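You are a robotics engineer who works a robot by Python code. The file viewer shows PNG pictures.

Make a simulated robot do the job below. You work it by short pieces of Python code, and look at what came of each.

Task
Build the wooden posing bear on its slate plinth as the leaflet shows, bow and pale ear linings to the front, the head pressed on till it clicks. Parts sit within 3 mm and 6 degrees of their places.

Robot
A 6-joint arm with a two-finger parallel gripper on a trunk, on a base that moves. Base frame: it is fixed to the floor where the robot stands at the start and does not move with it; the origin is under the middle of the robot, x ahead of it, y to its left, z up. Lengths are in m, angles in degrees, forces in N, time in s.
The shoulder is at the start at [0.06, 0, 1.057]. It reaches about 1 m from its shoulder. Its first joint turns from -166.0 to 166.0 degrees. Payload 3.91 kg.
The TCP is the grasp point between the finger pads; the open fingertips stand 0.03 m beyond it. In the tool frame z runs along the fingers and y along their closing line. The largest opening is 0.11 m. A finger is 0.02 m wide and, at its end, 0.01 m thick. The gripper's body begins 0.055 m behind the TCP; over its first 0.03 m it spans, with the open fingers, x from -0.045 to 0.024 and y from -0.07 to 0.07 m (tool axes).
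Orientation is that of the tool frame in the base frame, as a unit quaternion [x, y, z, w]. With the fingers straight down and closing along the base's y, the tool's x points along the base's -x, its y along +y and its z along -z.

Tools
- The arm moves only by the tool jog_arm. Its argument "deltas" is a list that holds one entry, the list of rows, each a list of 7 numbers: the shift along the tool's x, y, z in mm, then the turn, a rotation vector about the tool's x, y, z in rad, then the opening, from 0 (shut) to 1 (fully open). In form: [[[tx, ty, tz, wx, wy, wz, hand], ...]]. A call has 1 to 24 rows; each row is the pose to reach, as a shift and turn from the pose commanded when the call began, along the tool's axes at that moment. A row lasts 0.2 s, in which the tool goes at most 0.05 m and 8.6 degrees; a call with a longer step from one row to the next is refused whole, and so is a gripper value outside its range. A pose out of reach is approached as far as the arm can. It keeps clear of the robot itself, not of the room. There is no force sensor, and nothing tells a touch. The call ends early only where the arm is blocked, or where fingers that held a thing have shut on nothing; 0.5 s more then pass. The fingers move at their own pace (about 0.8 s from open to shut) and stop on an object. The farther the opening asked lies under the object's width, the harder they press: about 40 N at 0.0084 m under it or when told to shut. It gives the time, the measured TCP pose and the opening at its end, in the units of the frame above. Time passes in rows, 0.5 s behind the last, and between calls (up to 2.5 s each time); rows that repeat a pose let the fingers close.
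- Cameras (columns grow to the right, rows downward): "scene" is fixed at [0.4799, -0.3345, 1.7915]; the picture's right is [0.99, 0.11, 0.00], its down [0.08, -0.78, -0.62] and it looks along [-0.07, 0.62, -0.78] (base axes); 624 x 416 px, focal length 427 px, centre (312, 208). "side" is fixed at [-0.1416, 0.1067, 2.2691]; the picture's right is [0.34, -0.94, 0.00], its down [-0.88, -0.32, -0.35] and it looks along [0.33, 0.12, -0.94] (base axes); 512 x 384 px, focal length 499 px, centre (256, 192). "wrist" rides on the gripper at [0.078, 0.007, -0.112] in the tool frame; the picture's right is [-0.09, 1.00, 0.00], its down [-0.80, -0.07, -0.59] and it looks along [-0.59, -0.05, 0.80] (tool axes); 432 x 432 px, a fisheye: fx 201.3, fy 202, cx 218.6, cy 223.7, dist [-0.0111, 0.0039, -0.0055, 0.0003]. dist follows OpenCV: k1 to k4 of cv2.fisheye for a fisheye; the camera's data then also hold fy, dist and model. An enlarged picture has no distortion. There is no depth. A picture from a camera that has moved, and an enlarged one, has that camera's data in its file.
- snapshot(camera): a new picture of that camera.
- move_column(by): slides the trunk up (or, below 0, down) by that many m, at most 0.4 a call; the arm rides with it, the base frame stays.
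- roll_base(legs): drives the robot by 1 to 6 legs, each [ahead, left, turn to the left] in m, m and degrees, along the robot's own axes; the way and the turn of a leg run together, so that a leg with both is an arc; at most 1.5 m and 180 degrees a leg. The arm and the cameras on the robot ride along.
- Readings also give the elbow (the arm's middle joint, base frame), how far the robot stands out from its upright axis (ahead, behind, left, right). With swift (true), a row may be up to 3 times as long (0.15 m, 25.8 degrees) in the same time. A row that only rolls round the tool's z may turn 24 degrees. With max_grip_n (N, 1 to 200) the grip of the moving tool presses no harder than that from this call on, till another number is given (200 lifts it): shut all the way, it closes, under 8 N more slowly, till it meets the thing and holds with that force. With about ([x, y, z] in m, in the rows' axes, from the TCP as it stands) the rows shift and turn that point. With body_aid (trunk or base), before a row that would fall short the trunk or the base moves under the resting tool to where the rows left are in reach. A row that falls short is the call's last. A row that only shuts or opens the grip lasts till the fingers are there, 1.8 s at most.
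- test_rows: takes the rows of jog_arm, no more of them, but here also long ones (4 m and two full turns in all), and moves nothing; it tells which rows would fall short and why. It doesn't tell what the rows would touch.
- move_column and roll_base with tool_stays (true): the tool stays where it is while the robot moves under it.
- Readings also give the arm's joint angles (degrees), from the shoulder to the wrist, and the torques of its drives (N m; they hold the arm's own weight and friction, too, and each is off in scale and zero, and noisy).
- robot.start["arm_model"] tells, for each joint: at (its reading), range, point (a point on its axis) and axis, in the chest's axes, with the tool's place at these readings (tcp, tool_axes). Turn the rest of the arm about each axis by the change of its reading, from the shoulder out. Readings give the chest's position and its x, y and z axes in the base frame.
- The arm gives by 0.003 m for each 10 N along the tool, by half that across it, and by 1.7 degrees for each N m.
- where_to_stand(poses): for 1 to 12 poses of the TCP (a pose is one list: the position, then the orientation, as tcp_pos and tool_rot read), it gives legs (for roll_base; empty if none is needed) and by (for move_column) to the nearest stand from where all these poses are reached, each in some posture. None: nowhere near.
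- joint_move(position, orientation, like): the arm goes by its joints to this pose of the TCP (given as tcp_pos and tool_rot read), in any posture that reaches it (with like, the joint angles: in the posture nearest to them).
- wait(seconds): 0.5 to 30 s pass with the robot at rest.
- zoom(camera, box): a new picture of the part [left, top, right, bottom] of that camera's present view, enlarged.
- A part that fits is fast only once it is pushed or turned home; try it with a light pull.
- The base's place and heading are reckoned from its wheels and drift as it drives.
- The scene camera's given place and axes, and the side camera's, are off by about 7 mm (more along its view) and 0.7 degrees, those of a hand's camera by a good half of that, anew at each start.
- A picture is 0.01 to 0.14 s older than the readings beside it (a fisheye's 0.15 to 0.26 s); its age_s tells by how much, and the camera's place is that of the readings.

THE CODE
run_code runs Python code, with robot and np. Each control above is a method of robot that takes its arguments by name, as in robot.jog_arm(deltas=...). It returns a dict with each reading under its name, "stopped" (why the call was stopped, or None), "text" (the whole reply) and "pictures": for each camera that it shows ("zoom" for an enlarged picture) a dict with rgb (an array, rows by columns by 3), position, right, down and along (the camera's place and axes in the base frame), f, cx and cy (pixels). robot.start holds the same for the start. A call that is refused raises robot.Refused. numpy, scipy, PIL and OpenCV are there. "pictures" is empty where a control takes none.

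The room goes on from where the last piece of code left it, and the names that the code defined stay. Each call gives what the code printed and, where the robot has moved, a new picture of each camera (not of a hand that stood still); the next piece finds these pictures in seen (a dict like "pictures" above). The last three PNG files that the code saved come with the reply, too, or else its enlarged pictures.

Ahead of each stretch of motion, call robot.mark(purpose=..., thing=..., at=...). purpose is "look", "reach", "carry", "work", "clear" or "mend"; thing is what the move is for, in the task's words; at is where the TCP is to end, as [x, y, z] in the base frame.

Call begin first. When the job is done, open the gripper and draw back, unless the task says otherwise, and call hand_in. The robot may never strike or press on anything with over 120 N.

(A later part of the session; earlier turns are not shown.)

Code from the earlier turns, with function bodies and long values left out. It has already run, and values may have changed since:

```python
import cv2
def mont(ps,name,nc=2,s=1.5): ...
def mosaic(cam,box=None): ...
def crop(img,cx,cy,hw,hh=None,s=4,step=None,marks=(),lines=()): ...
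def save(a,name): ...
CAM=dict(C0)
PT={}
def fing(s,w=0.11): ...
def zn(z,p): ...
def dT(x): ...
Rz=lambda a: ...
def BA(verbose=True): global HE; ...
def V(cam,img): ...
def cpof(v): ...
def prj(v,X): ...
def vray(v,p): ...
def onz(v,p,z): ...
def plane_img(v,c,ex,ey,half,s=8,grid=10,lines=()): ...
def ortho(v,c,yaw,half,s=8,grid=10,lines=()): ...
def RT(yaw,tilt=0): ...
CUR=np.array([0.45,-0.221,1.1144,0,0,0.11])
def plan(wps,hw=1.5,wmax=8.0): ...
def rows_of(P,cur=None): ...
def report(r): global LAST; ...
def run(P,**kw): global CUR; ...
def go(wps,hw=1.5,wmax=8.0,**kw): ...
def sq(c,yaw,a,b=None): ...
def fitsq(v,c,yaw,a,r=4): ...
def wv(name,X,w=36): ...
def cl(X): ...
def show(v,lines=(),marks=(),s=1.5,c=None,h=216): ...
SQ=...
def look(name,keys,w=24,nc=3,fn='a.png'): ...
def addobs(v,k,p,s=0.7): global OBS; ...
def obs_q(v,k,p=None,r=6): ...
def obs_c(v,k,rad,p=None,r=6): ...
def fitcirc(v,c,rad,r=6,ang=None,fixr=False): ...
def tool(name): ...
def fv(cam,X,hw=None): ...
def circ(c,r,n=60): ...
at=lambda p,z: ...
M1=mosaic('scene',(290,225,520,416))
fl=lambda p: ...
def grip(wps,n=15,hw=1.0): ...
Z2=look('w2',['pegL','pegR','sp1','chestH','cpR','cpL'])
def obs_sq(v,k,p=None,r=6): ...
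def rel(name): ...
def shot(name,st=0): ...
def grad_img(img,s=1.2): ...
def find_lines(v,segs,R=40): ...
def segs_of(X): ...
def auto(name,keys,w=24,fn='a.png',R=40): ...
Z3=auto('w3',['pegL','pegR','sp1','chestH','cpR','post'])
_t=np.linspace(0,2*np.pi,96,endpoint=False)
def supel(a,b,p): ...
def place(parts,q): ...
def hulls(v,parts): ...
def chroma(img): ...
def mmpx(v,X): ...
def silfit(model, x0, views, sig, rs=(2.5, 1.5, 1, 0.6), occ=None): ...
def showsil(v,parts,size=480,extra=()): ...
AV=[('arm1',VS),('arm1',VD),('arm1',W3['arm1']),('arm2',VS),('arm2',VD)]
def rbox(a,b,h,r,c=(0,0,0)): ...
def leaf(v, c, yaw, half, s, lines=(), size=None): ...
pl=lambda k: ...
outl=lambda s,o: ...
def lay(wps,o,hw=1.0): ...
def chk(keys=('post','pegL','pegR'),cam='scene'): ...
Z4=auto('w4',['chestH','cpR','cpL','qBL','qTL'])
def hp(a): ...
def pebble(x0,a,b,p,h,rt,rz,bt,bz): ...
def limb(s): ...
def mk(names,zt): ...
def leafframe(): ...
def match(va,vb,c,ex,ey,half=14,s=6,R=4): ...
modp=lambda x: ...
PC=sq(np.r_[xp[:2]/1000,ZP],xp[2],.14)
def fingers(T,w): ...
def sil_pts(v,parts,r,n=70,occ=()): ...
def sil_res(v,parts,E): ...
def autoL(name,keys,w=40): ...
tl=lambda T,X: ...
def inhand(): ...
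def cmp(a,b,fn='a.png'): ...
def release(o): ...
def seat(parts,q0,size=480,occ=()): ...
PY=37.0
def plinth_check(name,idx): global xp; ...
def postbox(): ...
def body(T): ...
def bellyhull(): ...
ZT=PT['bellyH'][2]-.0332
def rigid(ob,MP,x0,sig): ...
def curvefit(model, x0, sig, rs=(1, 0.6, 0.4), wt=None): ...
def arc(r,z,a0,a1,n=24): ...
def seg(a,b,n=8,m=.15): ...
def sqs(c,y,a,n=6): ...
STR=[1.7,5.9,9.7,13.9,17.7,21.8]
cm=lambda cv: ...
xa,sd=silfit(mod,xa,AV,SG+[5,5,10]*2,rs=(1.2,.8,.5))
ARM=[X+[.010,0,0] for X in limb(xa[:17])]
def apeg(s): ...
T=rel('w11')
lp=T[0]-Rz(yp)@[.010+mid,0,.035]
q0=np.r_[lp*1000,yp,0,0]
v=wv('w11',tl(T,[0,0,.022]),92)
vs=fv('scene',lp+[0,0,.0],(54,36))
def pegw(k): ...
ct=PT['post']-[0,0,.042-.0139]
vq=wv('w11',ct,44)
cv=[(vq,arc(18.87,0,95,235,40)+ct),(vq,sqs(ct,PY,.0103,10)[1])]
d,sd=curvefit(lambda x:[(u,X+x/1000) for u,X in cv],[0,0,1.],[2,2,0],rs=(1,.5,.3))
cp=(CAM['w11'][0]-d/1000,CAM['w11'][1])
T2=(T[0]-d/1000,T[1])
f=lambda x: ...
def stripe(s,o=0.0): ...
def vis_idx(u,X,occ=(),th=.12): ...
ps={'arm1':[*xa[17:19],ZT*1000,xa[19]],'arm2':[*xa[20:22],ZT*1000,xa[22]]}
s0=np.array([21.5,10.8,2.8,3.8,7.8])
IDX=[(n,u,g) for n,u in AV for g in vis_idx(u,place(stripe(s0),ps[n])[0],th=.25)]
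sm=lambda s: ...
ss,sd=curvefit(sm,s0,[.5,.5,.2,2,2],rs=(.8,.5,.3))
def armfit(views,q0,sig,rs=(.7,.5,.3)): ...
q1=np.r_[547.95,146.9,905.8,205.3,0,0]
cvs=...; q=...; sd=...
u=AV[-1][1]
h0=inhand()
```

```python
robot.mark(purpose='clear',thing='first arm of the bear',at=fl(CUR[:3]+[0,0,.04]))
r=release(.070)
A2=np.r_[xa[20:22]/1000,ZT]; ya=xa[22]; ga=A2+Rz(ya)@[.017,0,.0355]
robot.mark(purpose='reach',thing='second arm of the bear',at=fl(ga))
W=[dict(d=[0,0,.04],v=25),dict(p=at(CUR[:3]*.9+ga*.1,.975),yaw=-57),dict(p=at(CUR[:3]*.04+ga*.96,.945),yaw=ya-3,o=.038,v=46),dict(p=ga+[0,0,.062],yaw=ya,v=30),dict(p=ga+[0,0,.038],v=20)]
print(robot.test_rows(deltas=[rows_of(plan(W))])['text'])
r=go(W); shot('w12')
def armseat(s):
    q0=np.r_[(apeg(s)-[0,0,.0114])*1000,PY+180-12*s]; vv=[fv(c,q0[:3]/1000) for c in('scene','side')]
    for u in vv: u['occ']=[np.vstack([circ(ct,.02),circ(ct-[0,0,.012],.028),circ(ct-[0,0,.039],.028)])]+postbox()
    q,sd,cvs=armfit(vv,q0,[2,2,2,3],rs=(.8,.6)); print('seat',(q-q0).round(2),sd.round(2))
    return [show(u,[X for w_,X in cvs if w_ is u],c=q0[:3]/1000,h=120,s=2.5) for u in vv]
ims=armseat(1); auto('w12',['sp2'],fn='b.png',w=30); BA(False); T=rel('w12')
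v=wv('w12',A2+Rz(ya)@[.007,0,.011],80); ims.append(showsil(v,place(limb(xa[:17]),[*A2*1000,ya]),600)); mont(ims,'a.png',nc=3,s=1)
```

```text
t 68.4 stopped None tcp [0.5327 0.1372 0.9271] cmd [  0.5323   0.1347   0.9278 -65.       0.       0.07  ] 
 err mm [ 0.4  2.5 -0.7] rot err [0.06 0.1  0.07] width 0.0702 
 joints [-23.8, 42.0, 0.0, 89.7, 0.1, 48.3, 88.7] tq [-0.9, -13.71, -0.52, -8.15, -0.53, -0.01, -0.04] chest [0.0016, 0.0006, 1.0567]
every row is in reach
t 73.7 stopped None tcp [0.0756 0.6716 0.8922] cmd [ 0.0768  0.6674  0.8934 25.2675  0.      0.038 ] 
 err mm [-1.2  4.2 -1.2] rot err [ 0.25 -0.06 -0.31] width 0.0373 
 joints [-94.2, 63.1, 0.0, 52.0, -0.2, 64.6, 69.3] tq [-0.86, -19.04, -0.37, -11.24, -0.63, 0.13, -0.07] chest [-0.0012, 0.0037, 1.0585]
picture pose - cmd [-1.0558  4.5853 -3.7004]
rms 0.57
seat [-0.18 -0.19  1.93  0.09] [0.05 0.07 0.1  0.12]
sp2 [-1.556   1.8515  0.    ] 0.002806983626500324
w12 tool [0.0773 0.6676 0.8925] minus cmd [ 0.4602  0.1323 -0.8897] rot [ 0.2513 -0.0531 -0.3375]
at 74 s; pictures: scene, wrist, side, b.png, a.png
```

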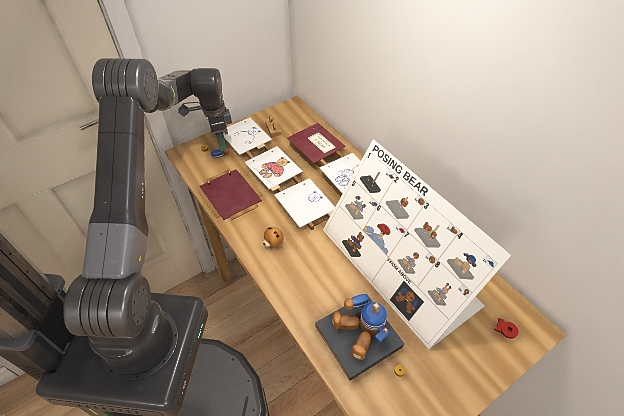

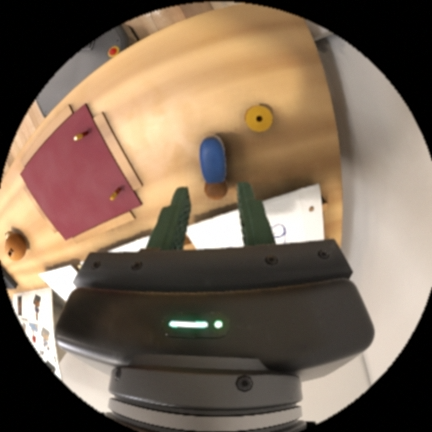

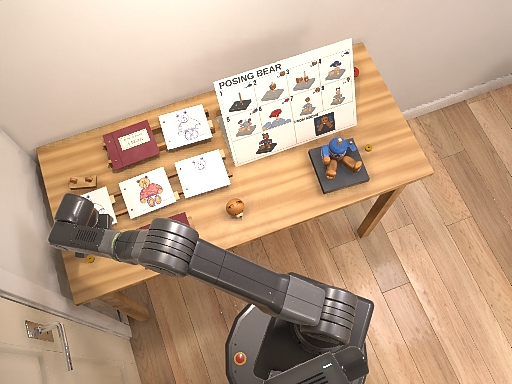

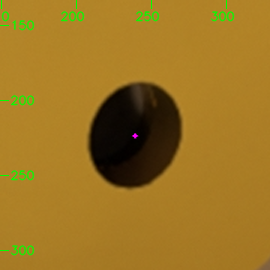

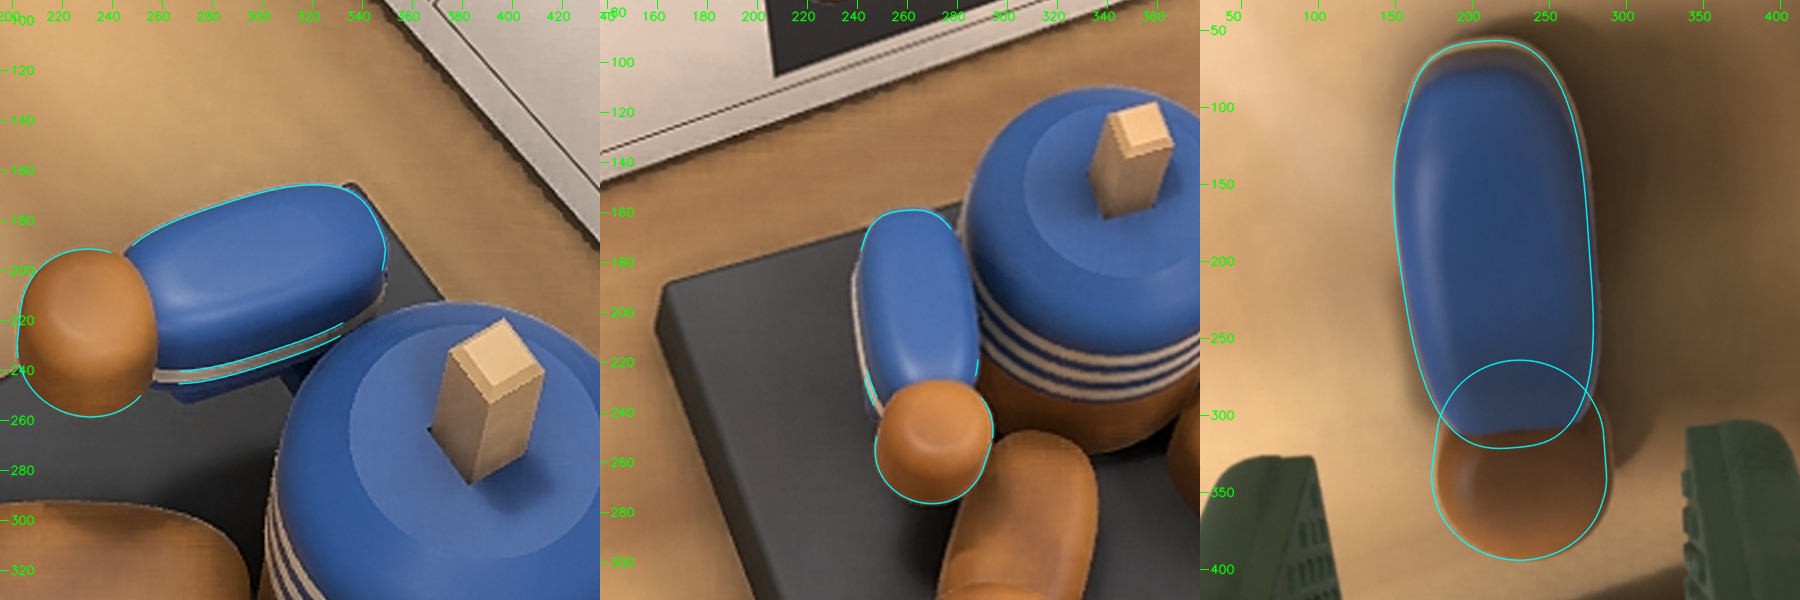

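```python
ims=[]
for u,k in((Z4['cpL'],'cpL'),(Z2['cpR'],'cpR'),(Z2['cpL'],'cpL'),(Z3['cpR'],'cpR')):
    y=SQ[k][0]; ims.append(show(u,[cl(sq(PT[k],y,.0045)),cl(sq(PT[k]-[0,0,.0114],y,.007)),(cl(sq(PT[k]-[0,0,.010],y,.007)),(255,0,0))],c=PT[k]-[0,0,.005],h=110,s=2.2))
for c in('scene','side'):
    u=fv(c,PT['aR'],(48,32) if c=='scene' else (32,24)); p=apeg(-1); y=PY+12
    ims.append(show(u,[cl(sq(p,y,.0045)),cl(sq(p-[0,0,.0114],y,.007)),(cl(sq(p-[0,0,.010],y,.007)),(255,0,0))],c=p-[0,0,.005],h=55,s=4.4))
    u=fv(c,ct,(48,32) if c=='scene' else (32,24))
    ims.append(show(u,[cl(sq(ct,PY,.0103)),circ(ct,.01887),cl(sq(PT['post'],PY,.0075))],c=ct+[0,0,.008],h=110,s=2.2))
mont(ims,'a.png',nc=4,s=1)
```

```text
at 74 s; pictures: a.png
```

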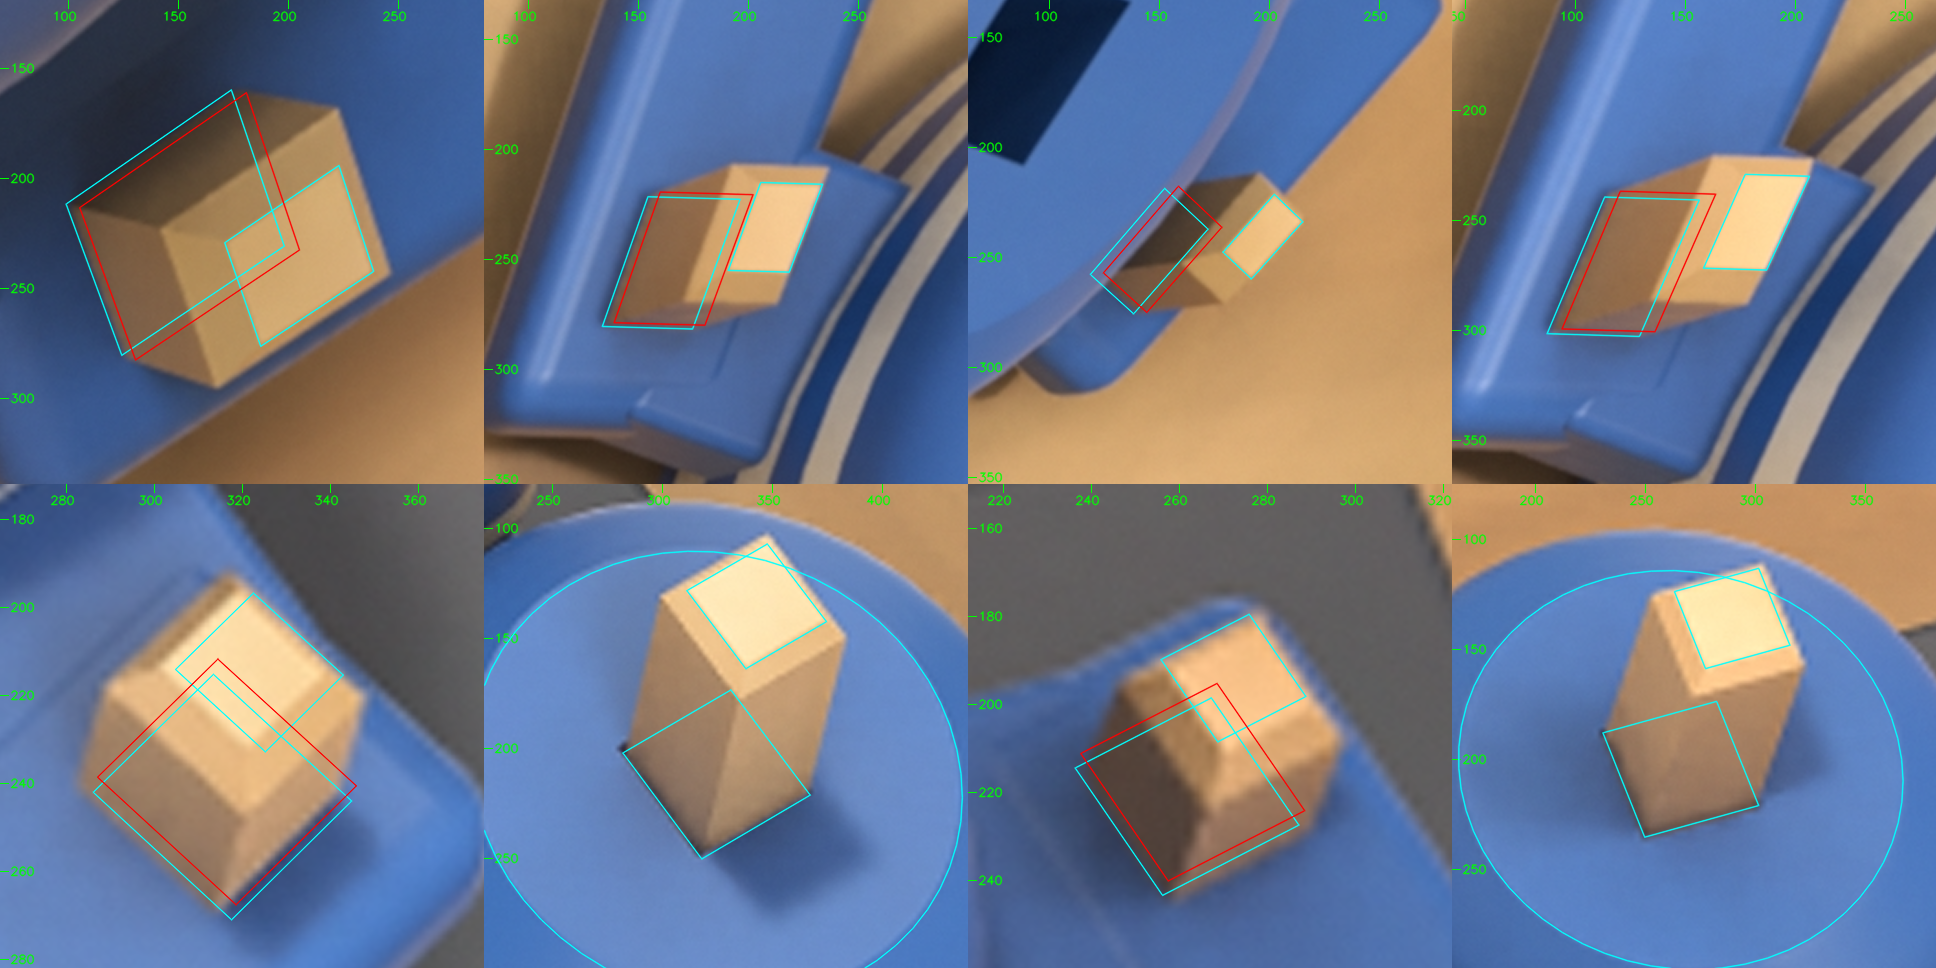

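```python
q,sd=silfit(lambda x:{'l':place(limb(xa[:17]),x)},[*A2*1000,ya],[('l',v)],[3,3,0,3],rs=(1,.5)); print(q)
off=T[0]-CUR[:3]; ya=q[3]; ga=q[:3]/1000+Rz(ya)@[.0175,0,.0355]
robot.mark(purpose='reach',thing='second arm of the bear',at=fl(ga))
r=grip([dict(p=ga-off,yaw=ya+.3,v=18)],n=22)
assert 0.018<r['width']<0.024
hA=inhand(); shot('w13'); auto('w13',['sp2'],fn=None,w=30); BA(False); rel('w13')
yp=PY+192; PT['aR']=apeg(-1)+[-.0004,-.0002,0]; tg=PT['aR']-[0,0,.010]+Rz(yp)@[.0275,0,.037]; hv=tg+[0,0,.016]+Rz(yp+90)@[.0015,0,0]-[.001,.0012,0]
robot.mark(purpose='carry',thing='second arm of the bear',at=fl(tg))
W=[dict(d=[0,0,.02],v=25),dict(d=[.005,-.01,.04],yaw=ya-9,v=40),dict(p=at(ga*.45+tg*.55,.985)+Rz(yp)@[.025,0,0],yaw=ya-86,v=47),dict(p=at(hv,.985)+Rz(yp)@[.016,.004,0],yaw=yp-360+6,v=47),dict(p=hv+[0,0,.012]+Rz(yp+90)@[.002,0,0],yaw=yp-360,v=28),dict(p=hv,v=12)]
print(len(plan(W,wmax=8.5)))
r=go(W,wmax=8.5); shot('w14'); cmp(hA,inhand())
```

```text
rms 0.92
[ 61.3135 660.6733 819.8837  25.727 ]
t 76.4 stopped None tcp [0.0766 0.6724 0.855 ] cmd [ 0.0766  0.6681  0.8563 26.027   0.      0.    ] 
 err mm [-0.   4.3 -1.3] rot err [-0.16  0.2   0.1 ] width 0.0207 
 joints [-94.1, 66.0, 0.0, 52.3, 0.2, 61.6, 67.9] tq [-0.38, -18.69, -0.55, -9.9, -0.75, 0.0, -0.01] chest [-0.0013, 0.0036, 1.0585]
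picture pose - cmd [-0.7096  1.6399 -1.3914]
sp2 [-2.7103  1.6628  0.    ] 0.002794201034338569
w13 tool [0.0783 0.6675 0.8558] minus cmd [ 1.6439 -0.6398 -0.5126] rot [-0.1389  0.193  -0.0684]
24
t 81.9 stopped None tcp [0.5798 0.0551 0.9437] cmd [   0.5804    0.0534    0.9446 -131.        0.        0.    ] 
 err mm [-0.6  1.7 -0.9] rot err [-0.2   0.16  0.18] width 0.0207 
 joints [-13.3, 43.3, 0.0, 83.2, -0.1, 53.6, 144.2] tq [-1.11, -14.95, -0.56, -9.32, -0.72, -0.05, -0.02] chest [0.001, -0.0008, 1.057]
picture pose - cmd [ 0.0164  1.959  -1.9383]
at 82 s; pictures: scene, wrist, side, a.png
```

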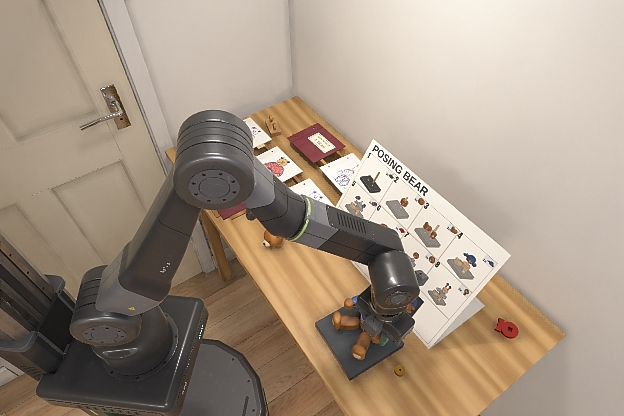

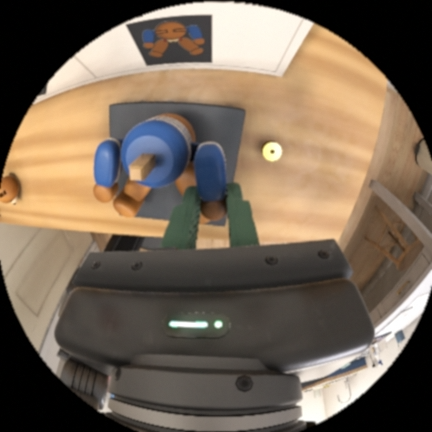

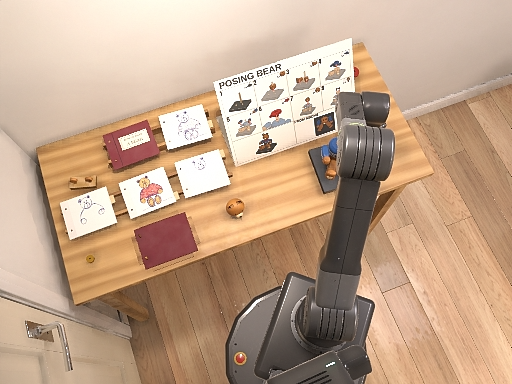

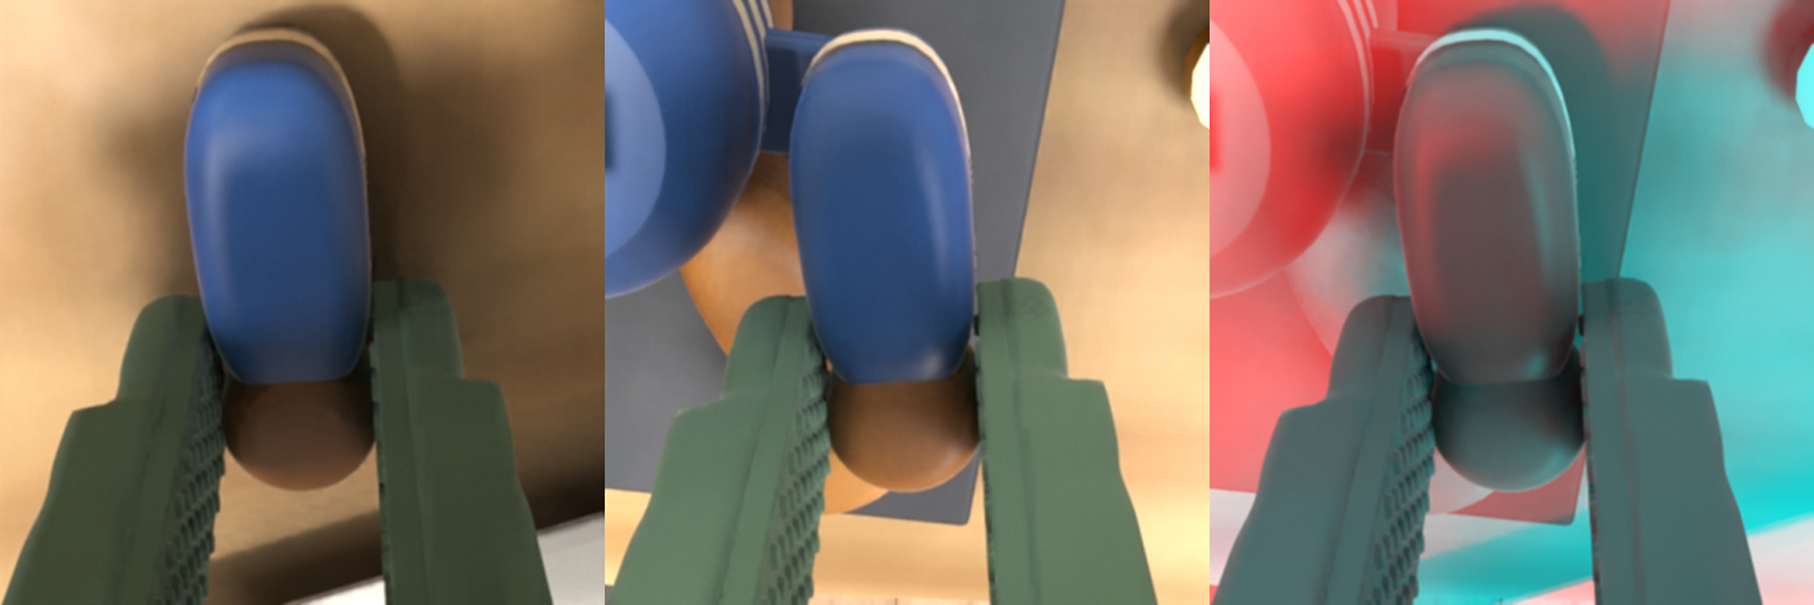

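```python
auto('w14',['post'],w=44,fn='b.png',R=60); auto('w14',['sp1','qBR','qBL'],w=24,fn='c.png'); BA(); T=rel('w14'); ZP=PT['post'][2]-.1006
plinth_check('w14',[0,3])
PT['aR']=apeg(-1)+[-.0004,-.0002,0]; ct=PT['post']-[0,0,.0281]
vq=wv('w14',ct,70); cv=[(vq,arc(18.87,0,-110,130,60)+ct)]+[(vq,arc(28,z-39.04,-20,60,20)+ct) for z in STR[3:]]
d,sd=curvefit(lambda x:[(u,X+x/1000) for u,X in cv],[0,0,0.],[2,2,1],rs=(.5,.3)); print('chest seen shifted by',d,sd)
lp=T[0]-Rz(yp)@[.0275,0,.036]; q0=np.r_[lp*1000,yp,0,0]
v=wv('w14',lp+Rz(yp)@[.017,0,.012],90); v['occ']=fingers(T,.0207)
vs=fv('scene',lp,(54,36)); vd=fv('side',lp,(48,36))
for sg in([2,2,0,2,0,0],[2,2,1,2,1,1]):
    q,sd,cvs=armfit([v],q0,sg,rs=(1.2,.7,.4,.3)); print(q,sd.round(2),'socket-peg',q[:3]-PT['aR']*1000,'in tool',(q[:3]-T[0]*1000)@T[1])
mont([show(v,[X for _,X in cvs]+[(L,(255,0,0)) for L in pegw('aR')]),showsil(vs,place(ARM,q),648,place(stripe(ss,10),q)),showsil(vd,place(ARM,q),648,place(stripe(ss,10),q))],'a.png',nc=3,s=1)
```

```text
post shift [-3.3599  0.0254  0.    ] yaw 36.8 size 7.64
sp1 [-2.764  -0.3823  0.    ] 0.0027729248170464643
qBR [ 0.8761 -0.036 ]
qBL [ 0.1198 -0.6027]
cost 64.33279446759971 dof 203
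scene [ 8.91 -2.06  4.6   1.08 -0.51  0.15] [1.27 1.19 1.18 0.06 0.06 0.06]
side [-2.03 -0.13  7.81  0.17 -0.24 -0.35] [2.27 2.32 1.59 0.09 0.08 0.05]
HE [ 4.13  0.84  2.8   0.06 -0.17 -0.22] [0.18 0.34 0.45 0.05 0.05 0.05]
tip [-0.0002 -0.    ]
w0 [ 1.18 -0.38 -0.83 -0.01 -0.01  0.01]
w1 [ 1.02 -0.13  0.49  0.01  0.04  0.02]
w2 [ 0.19 -0.61 -1.12 -0.   -0.07  0.05]
w3 [ 0.33  0.01 -0.32 -0.03  0.02  0.  ]
w4 [ 0.39  0.98  0.49 -0.01 -0.02  0.03]
w5 [ 0.29  0.22  0.76  0.01 -0.01 -0.02]
w6 [ 0.69 -0.81 -0.07 -0.    0.01 -0.  ]
w7 [ 0.91  1.2   0.17  0.05  0.05 -0.07]
w8 [ 1.49  0.19 -0.4   0.    0.   -0.02]
w9 [-0.19 -0.63  0.18  0.   -0.    0.02]
w10 [ 1.96 -0.87  0.7   0.02  0.01 -0.02]
w11 [ 1.4   0.47 -1.22  0.01  0.03  0.02]
w12 [ 0.22 -0.15  0.05  0.    0.   -0.  ]
w13 [-1.26 -1.73  0.24  0.   -0.   -0.  ]
w14 [ 1.51  1.74  0.8  -0.   -0.01 -0.03]
stations []
post [0.5727 0.1101 0.9439] [0.0004 0.0004 0.0007]
w14 tool [0.5827 0.0538 0.9434] minus cmd [ 2.3027  0.383  -1.19  ] rot [-0.1193  0.1433  0.0008]
rms 0.77
rms 0.46
plinth in wrist [0.9011 0.1819 0.022  0.     0.7245 0.    ]
rms 0.73
chest seen shifted by [-0.0357  0.0524  0.7652] [0.0389 0.0217 0.1242]
rms 1.08
[601.008   75.4542 907.3901 231.6946   0.       0.    ] [0.04 0.04 0.   0.15 0.   0.  ] socket-peg [ 3.0587 -0.8276  5.4982] in tool [28.4756 -0.408  35.9089]
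rms 1.03
[602.1352  75.8834 909.2379 231.5743   1.139    1.6273] [0.19 0.18 0.48 0.16 0.71 0.57] socket-peg [ 4.1859 -0.3984  7.346 ] in tool [29.5331  0.1601 34.0575]
at 82 s; pictures: b.png, c.png, a.png
```

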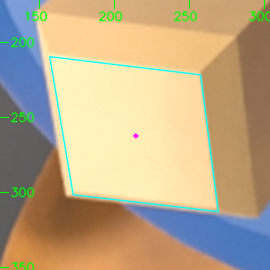

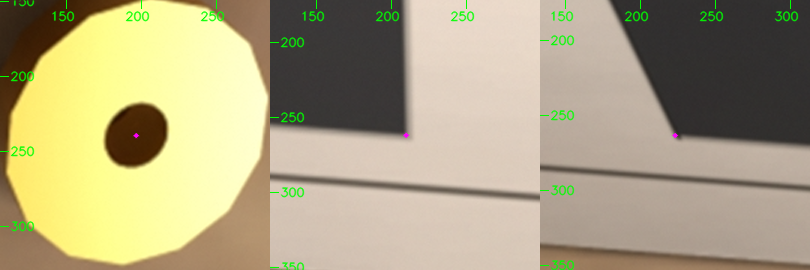

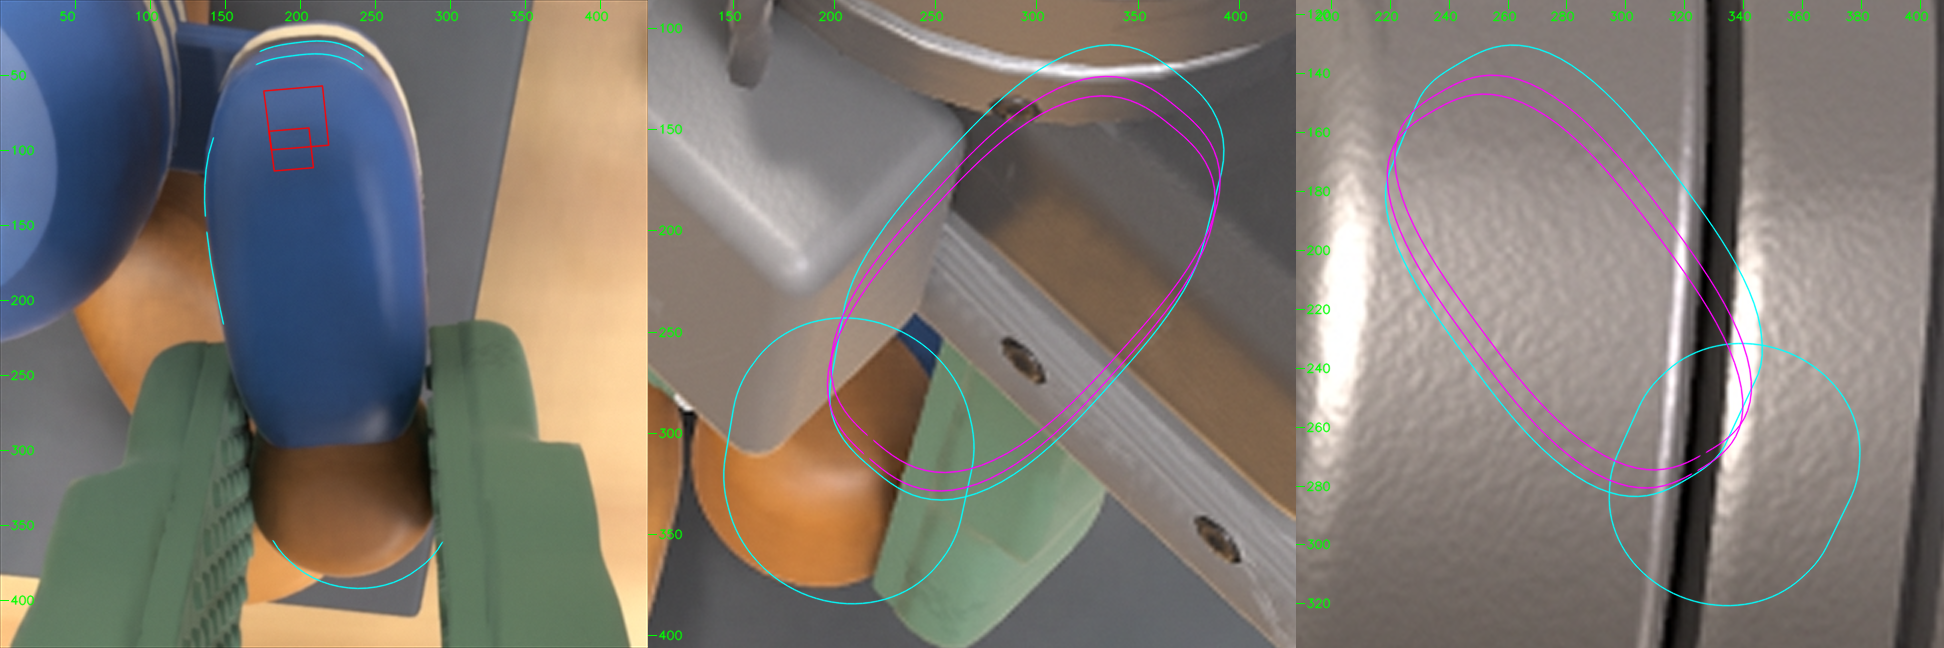

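```python
f=lambda x:{'l':place(ARM,x)}; v['wt']=np.float32([1,1,3])
q1=q0.copy(); q1[:3]-=Rz(yp)@[2.5,0,0]
q1,sd=silfit(f,q1,[('l',v)],[3,3,0,3,0,0],rs=(1.5,1,.5)); print(q1,'socket-peg',q1[:3]-PT['aR']*1000)
for sg in([2,2,1,2,1,1],[2,2,0,2,0,0]):
    q,sd,cvs=armfit([v],q1,sg,rs=(.5,.3)); print(q,sd.round(2),'socket-peg',q[:3]-PT['aR']*1000,'in tool',(q[:3]-T[0]*1000)@T[1])
vs['occ']=fingers(T,.0207)+[rbox(47,142,45,1,(0,0,-77))@T[1].T+T[0],rbox(28,32,32,1,(-34,0,-80))@T[1].T+T[0]]
q2=q1.copy(); q2[0]-=1
q2,sd=silfit(f,q2,[('l',vs)],[3,3,0,0,0,0],rs=(1.5,1,.5)); print('scene',q2,sd,'socket-peg',q2[:3]-PT['aR']*1000)
vp=wv('w14',PT['post']-[0,0,.01],60)
E=[tl(T,[[-.0095,s*.01035,0],[-.0095,s*.01035,.03],[-.0095,s*.0204,.03]]) for s in(1,-1)]
mont([showsil(v,place(ARM,q1),648,[X for _,X in cvs]),showsil(vs,place(ARM,q2),648,E),show(vp,[cl(sq(PT['post'],PY,.0075)),cl(sq(PT['post']-[0,0,.0022],PY,.01)),cl(sq(ct,PY,.01)),circ(ct,.01887)])],'a.png',nc=3,s=1)
```

```text
rms 0.93
[602.6356  76.7008 907.3901 229.0665   0.       0.    ] socket-peg [4.6863 0.4189 5.4982]
rms 0.44
[602.835   76.6601 907.6534 229.0148   0.7153   0.0859] [0.16 0.15 0.31 0.12 0.65 0.38] socket-peg [4.8857 0.3782 5.7615] in tool [30.5835  0.1795 35.6386]
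rms 0.48
[602.6082  76.7418 907.3901 229.0563   0.       0.    ] [0.03 0.03 0.   0.11 0.   0.  ] socket-peg [4.6589 0.4599 5.4982] in tool [30.4972 -0.0451 35.9023]
rms 0.59
scene [600.1806  76.3267 907.3901 229.0665   0.       0.    ] [0.0491 0.0469 0.     0.     0.     0.    ] socket-peg [2.2312 0.0449 5.4982]
at 82 s; pictures: a.png
```

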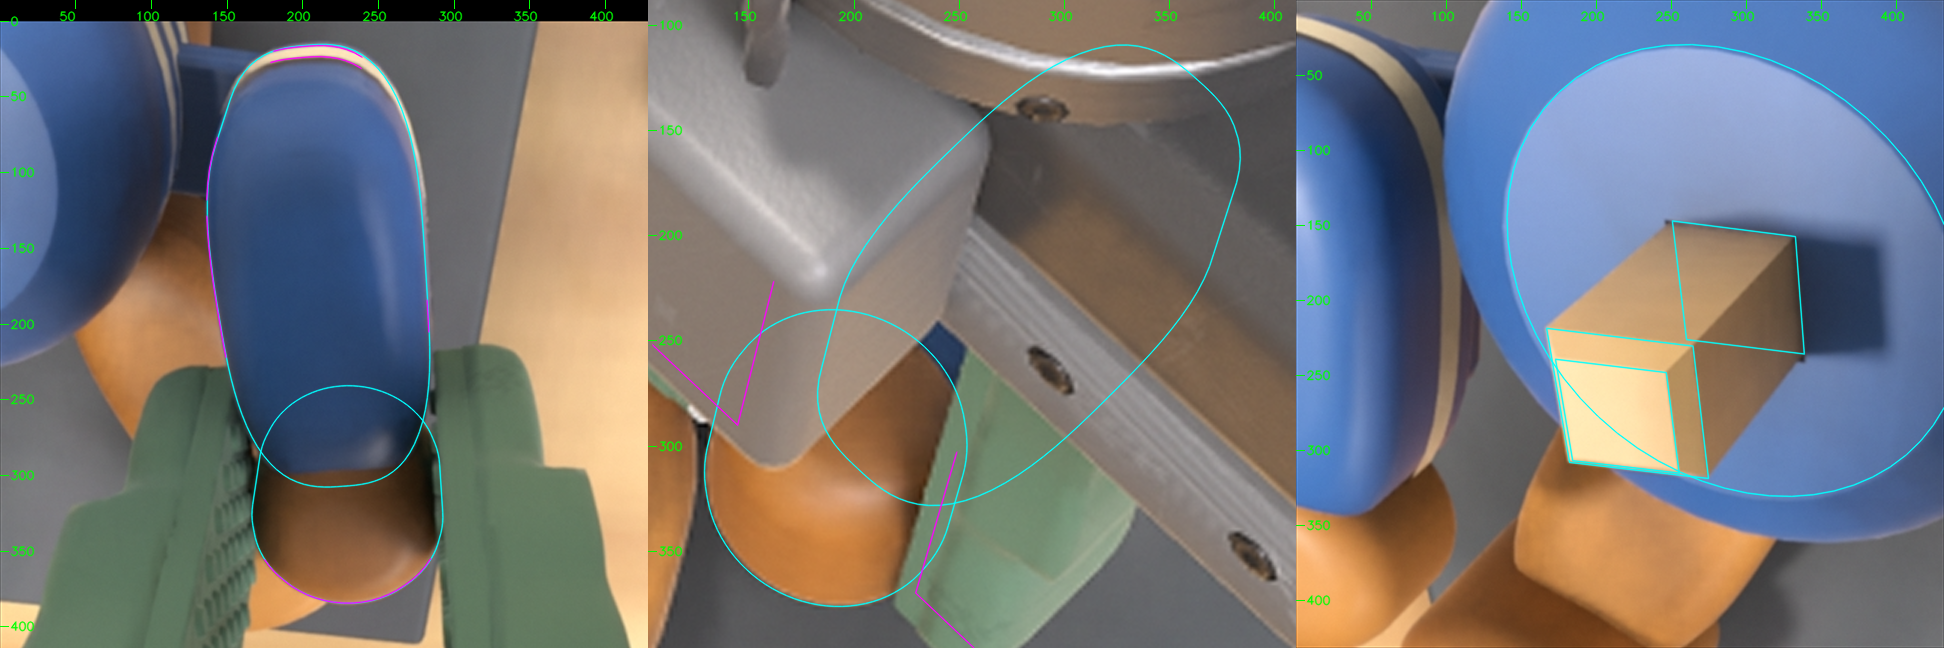

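```python
M2=mosaic('scene',(305,280,425,395)); VS2=V('scene',M2)
ims=[]
for X in(PC[1],PC[2],PT['sp1'],PT['pegL']+[-.03,0,0]):
    c=prj(VS2,X)[0]; a=crop(M1,c[0],c[1],60,s=4); b=crop(M2,c[0],c[1],60,s=4); g=lambda p:(lambda x:np.clip(x/x.mean()*120,0,255))(p.mean(2))
    ims.append(np.stack([g(a),g(b),g(b)],2).astype(np.uint8))
mont(ims,'a.png',nc=4,s=1)
save(show(VS2,[cl(sq(PT['post'],PY,.0075)),circ(ct,.01887)]+[arc(28,z-39.04,180,330)+ct for z in STR]+E,c=ct,h=260,s=3),'b.png')
```

```text
at 82 s; pictures: a.png, b.png
```

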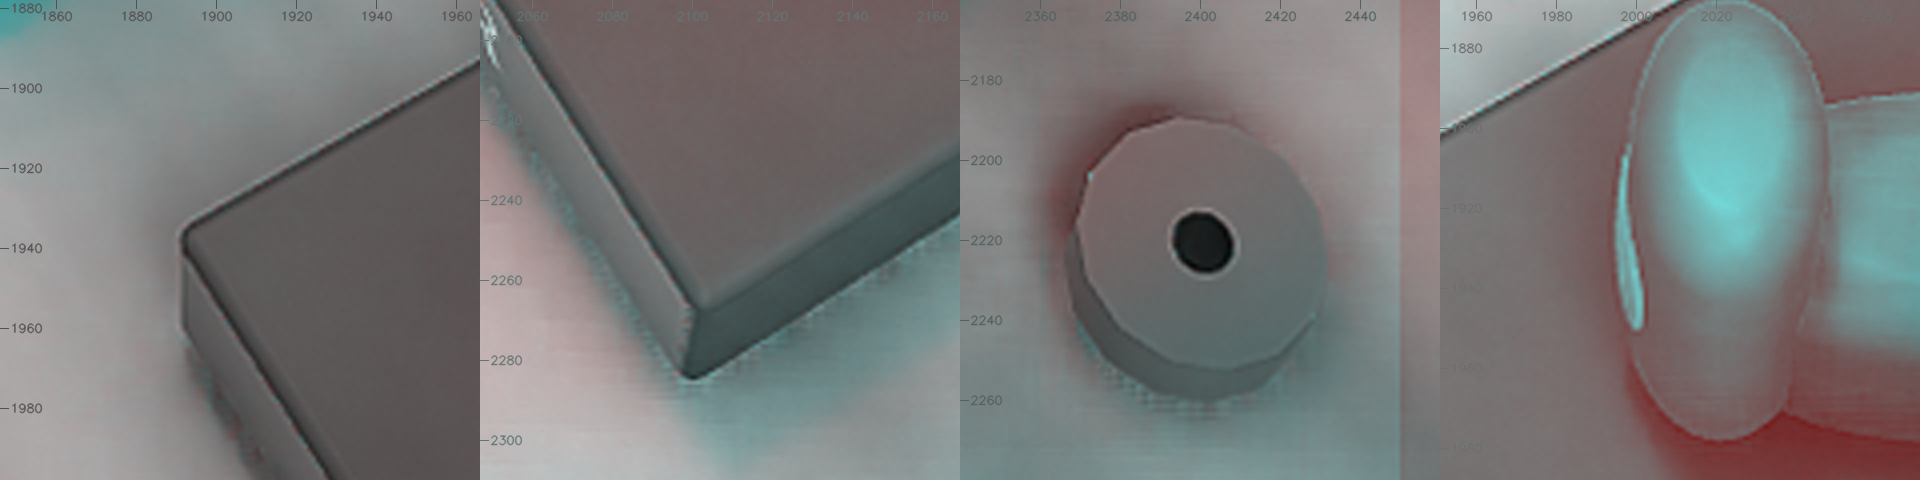

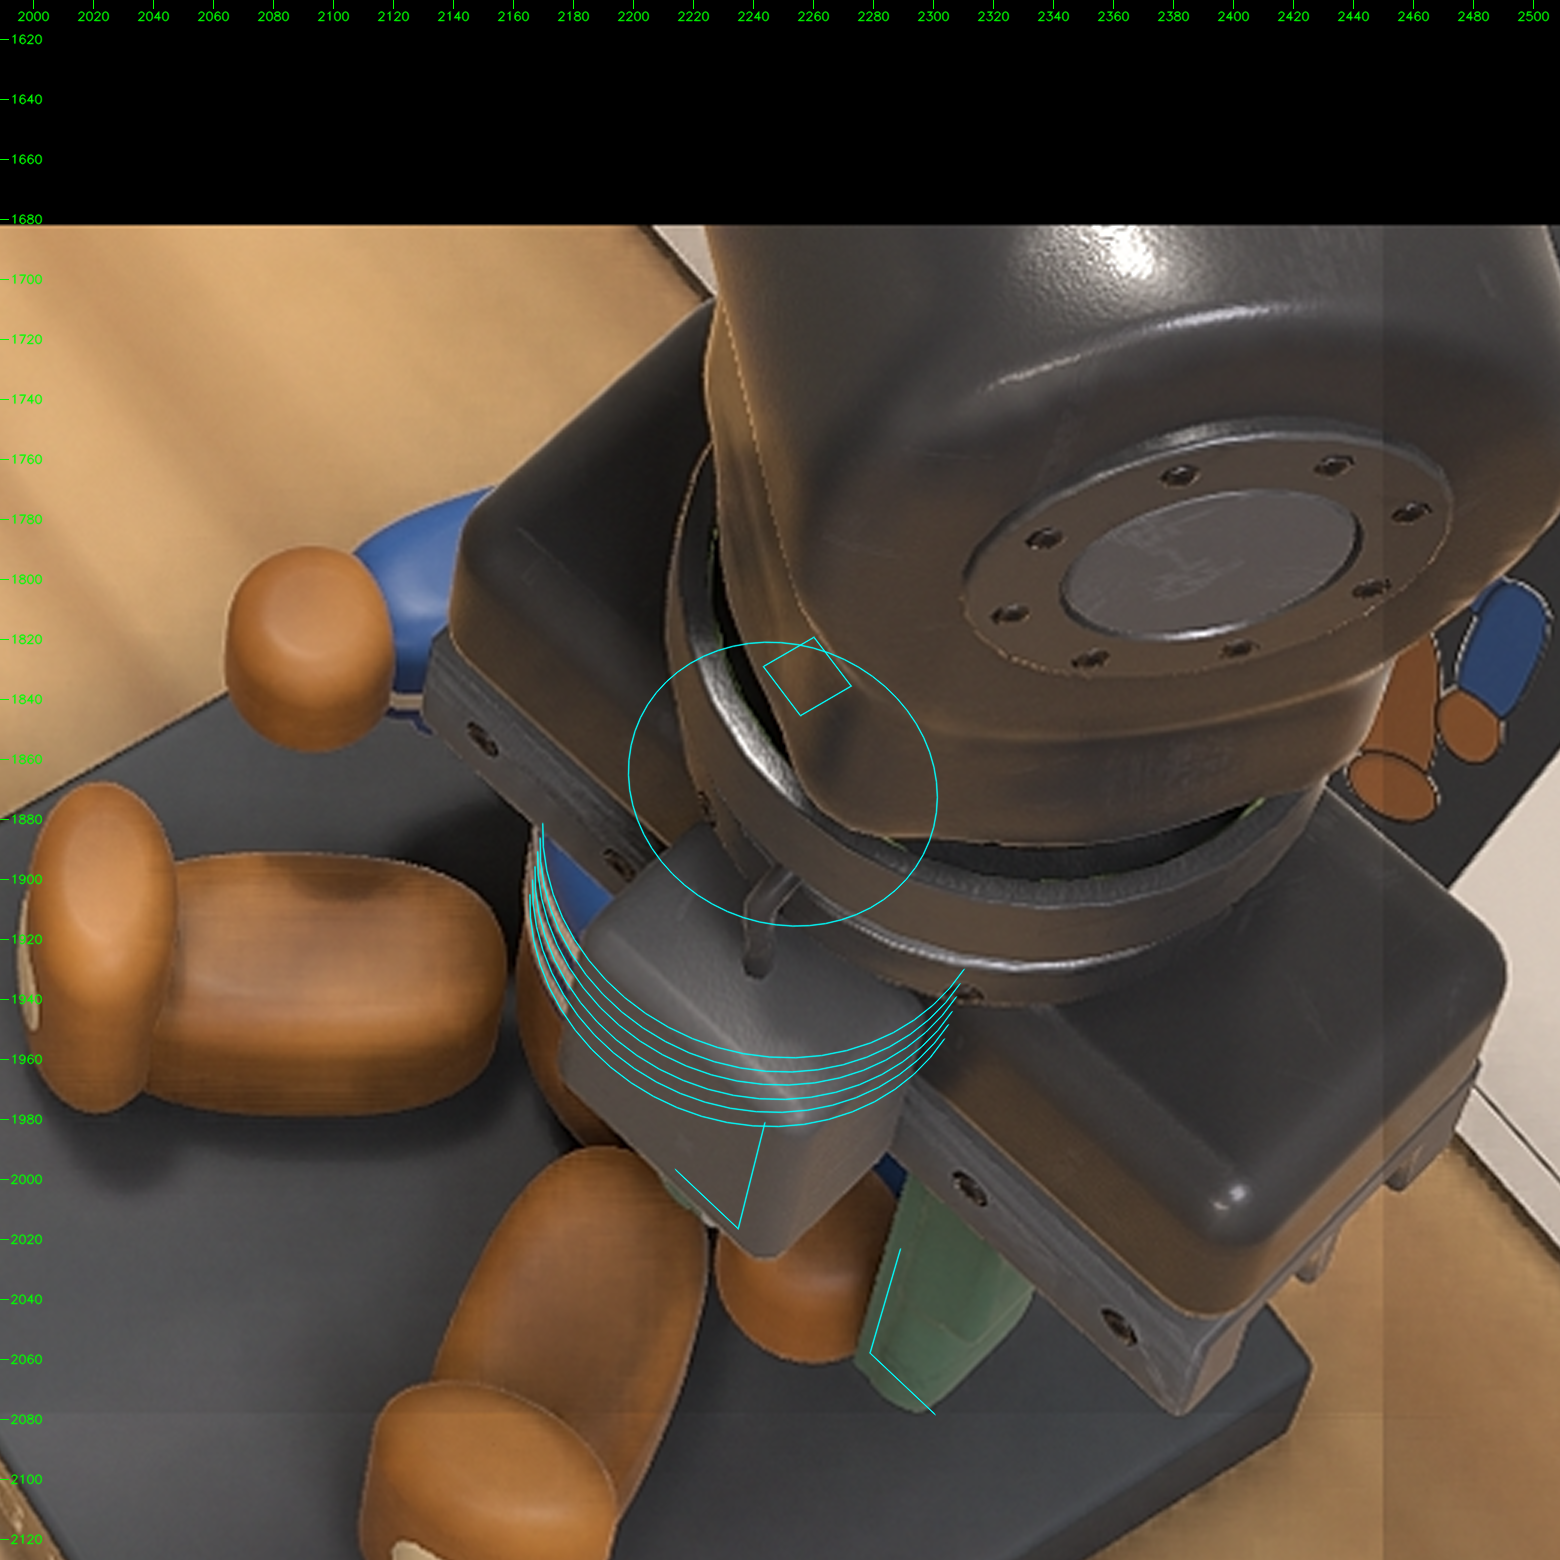

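```python
ha=inhand(); sa=fv('scene',lp,(54,36))
r=robot.wait(seconds=0.5); report(r)
hb_=inhand(); sb=fv('scene',lp,(54,36)); print(ha['age_s'],hb_['age_s'])
cmp(ha,hb_,'a.png'); cmp(sa,sb,'b.png')
```

```text
t 82.4 stopped None tcp [0.58   0.0551 0.9437] cmd [   0.5804    0.0534    0.9446 -131.        0.        0.    ] 
 err mm [-0.4  1.7 -0.9] rot err [-0.1   0.21  0.18] width 0.0207 
 joints [-13.3, 43.4, 0.0, 83.2, -0.1, 53.6, 144.2] tq [-1.06, -14.81, -0.29, -9.53, -0.61, 0.0, -0.03] chest [0.001, -0.0008, 1.057]
0.185 0.163
at 82 s; pictures: scene, wrist, side, a.png
```

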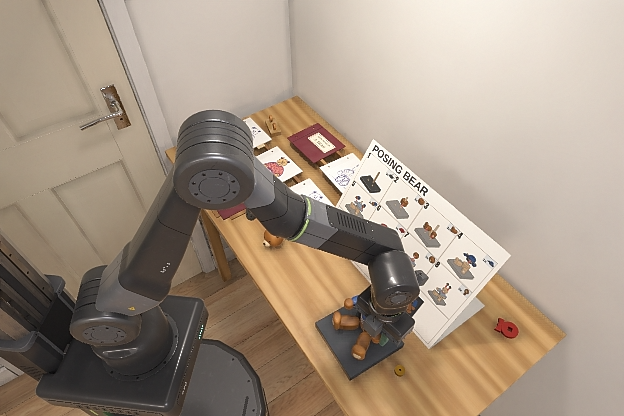

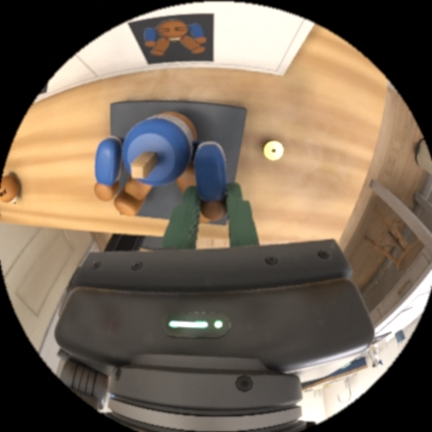

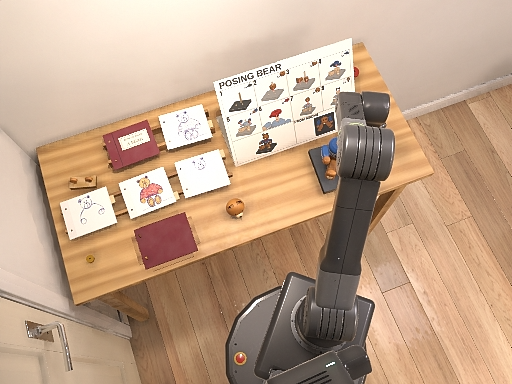

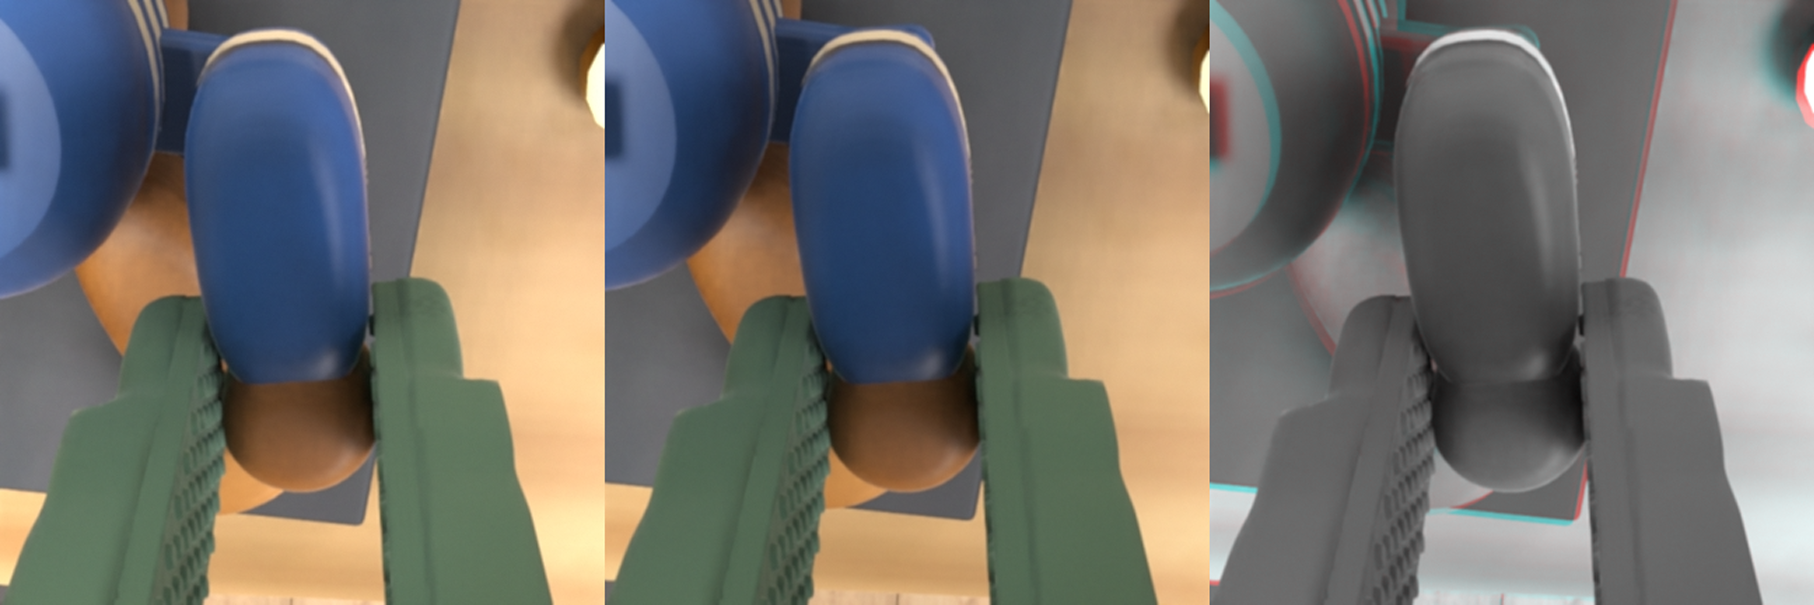

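```python
shot('w15'); auto('w15',['post'],w=44,fn=None,R=60); auto('w15',['sp1','qBR','qBL'],w=24,fn=None); BA(False); T=rel('w15'); ZP=PT['post'][2]-.1006
plinth_check('w15',[0,3])
PT['aR']=apeg(-1)+[-.0004,-.0002,0]; ct=PT['post']-[0,0,.0281]
lp=tl(T,[.0305,0,.0359]); q0=np.r_[lp*1000,yp,0,0]
v=wv('w15',lp+Rz(yp)@[.017,0,.012],90); v['occ']=fingers(T,.0207)
for sg in([2,2,1,2,1,1],[2,2,0,2,0,0]):
    q,sd,cvs=armfit([v],q0,sg,rs=(.5,.3)); print(q,sd.round(2),'socket-peg',q[:3]-PT['aR']*1000,'in tool',(q[:3]-T[0]*1000)@T[1])
vs=fv('scene',lp,(54,36)); vs['occ']=fingers(T,.0207)+[rbox(47,142,45,1,(0,0,-77))@T[1].T+T[0],rbox(28,32,32,1,(-34,0,-80))@T[1].T+T[0]]
q2,sd=silfit(f,q,[('l',vs)],[3,3,0,0,0,0],rs=(1.5,1,.5)); print('scene',q2,sd,'socket-peg',q2[:3]-PT['aR']*1000)
mont([showsil(v,place(ARM,q),648),showsil(vs,place(ARM,q2),648)],'a.png',s=1)
```

```text
picture pose - cmd [ 0.0755  2.045  -2.0107]
post shift [-0.7777  0.0869  0.    ] yaw 36.8 size 7.82
sp1 [-0.3867 -0.3158  0.    ] 0.002770496858460916
qBR [ 0.1914 -0.3017]
qBL [-0.115   0.0901]
w15 tool [0.5808 0.0538 0.9436] minus cmd [ 0.365   0.3725 -0.9732] rot [-0.0879  0.1874  0.0137]
rms 0.79
rms 0.53
plinth in wrist [0.9172 0.1325 0.0372 0.     0.8325 0.    ]
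rms 0.42
[600.8766  76.5912 907.8385 229.0521   0.8023  -0.1568] [0.15 0.15 0.31 0.12 0.65 0.39] socket-peg [2.9901 0.3126 5.8519] in tool [30.5292  0.2427 35.6675]
rms 0.6
[600.6633  76.7114 907.6064 229.072    0.       0.    ] [0.03 0.03 0.   0.13 0.   0.  ] socket-peg [2.7768 0.4327 5.6198] in tool [30.4807  0.0032 35.9001]
rms 0.45
scene [600.1558  76.3365 907.6064 229.072    0.       0.    ] [0.054  0.0487 0.     0.     0.     0.    ] socket-peg [2.2693 0.0578 5.6198]
at 82 s; pictures: a.png
```

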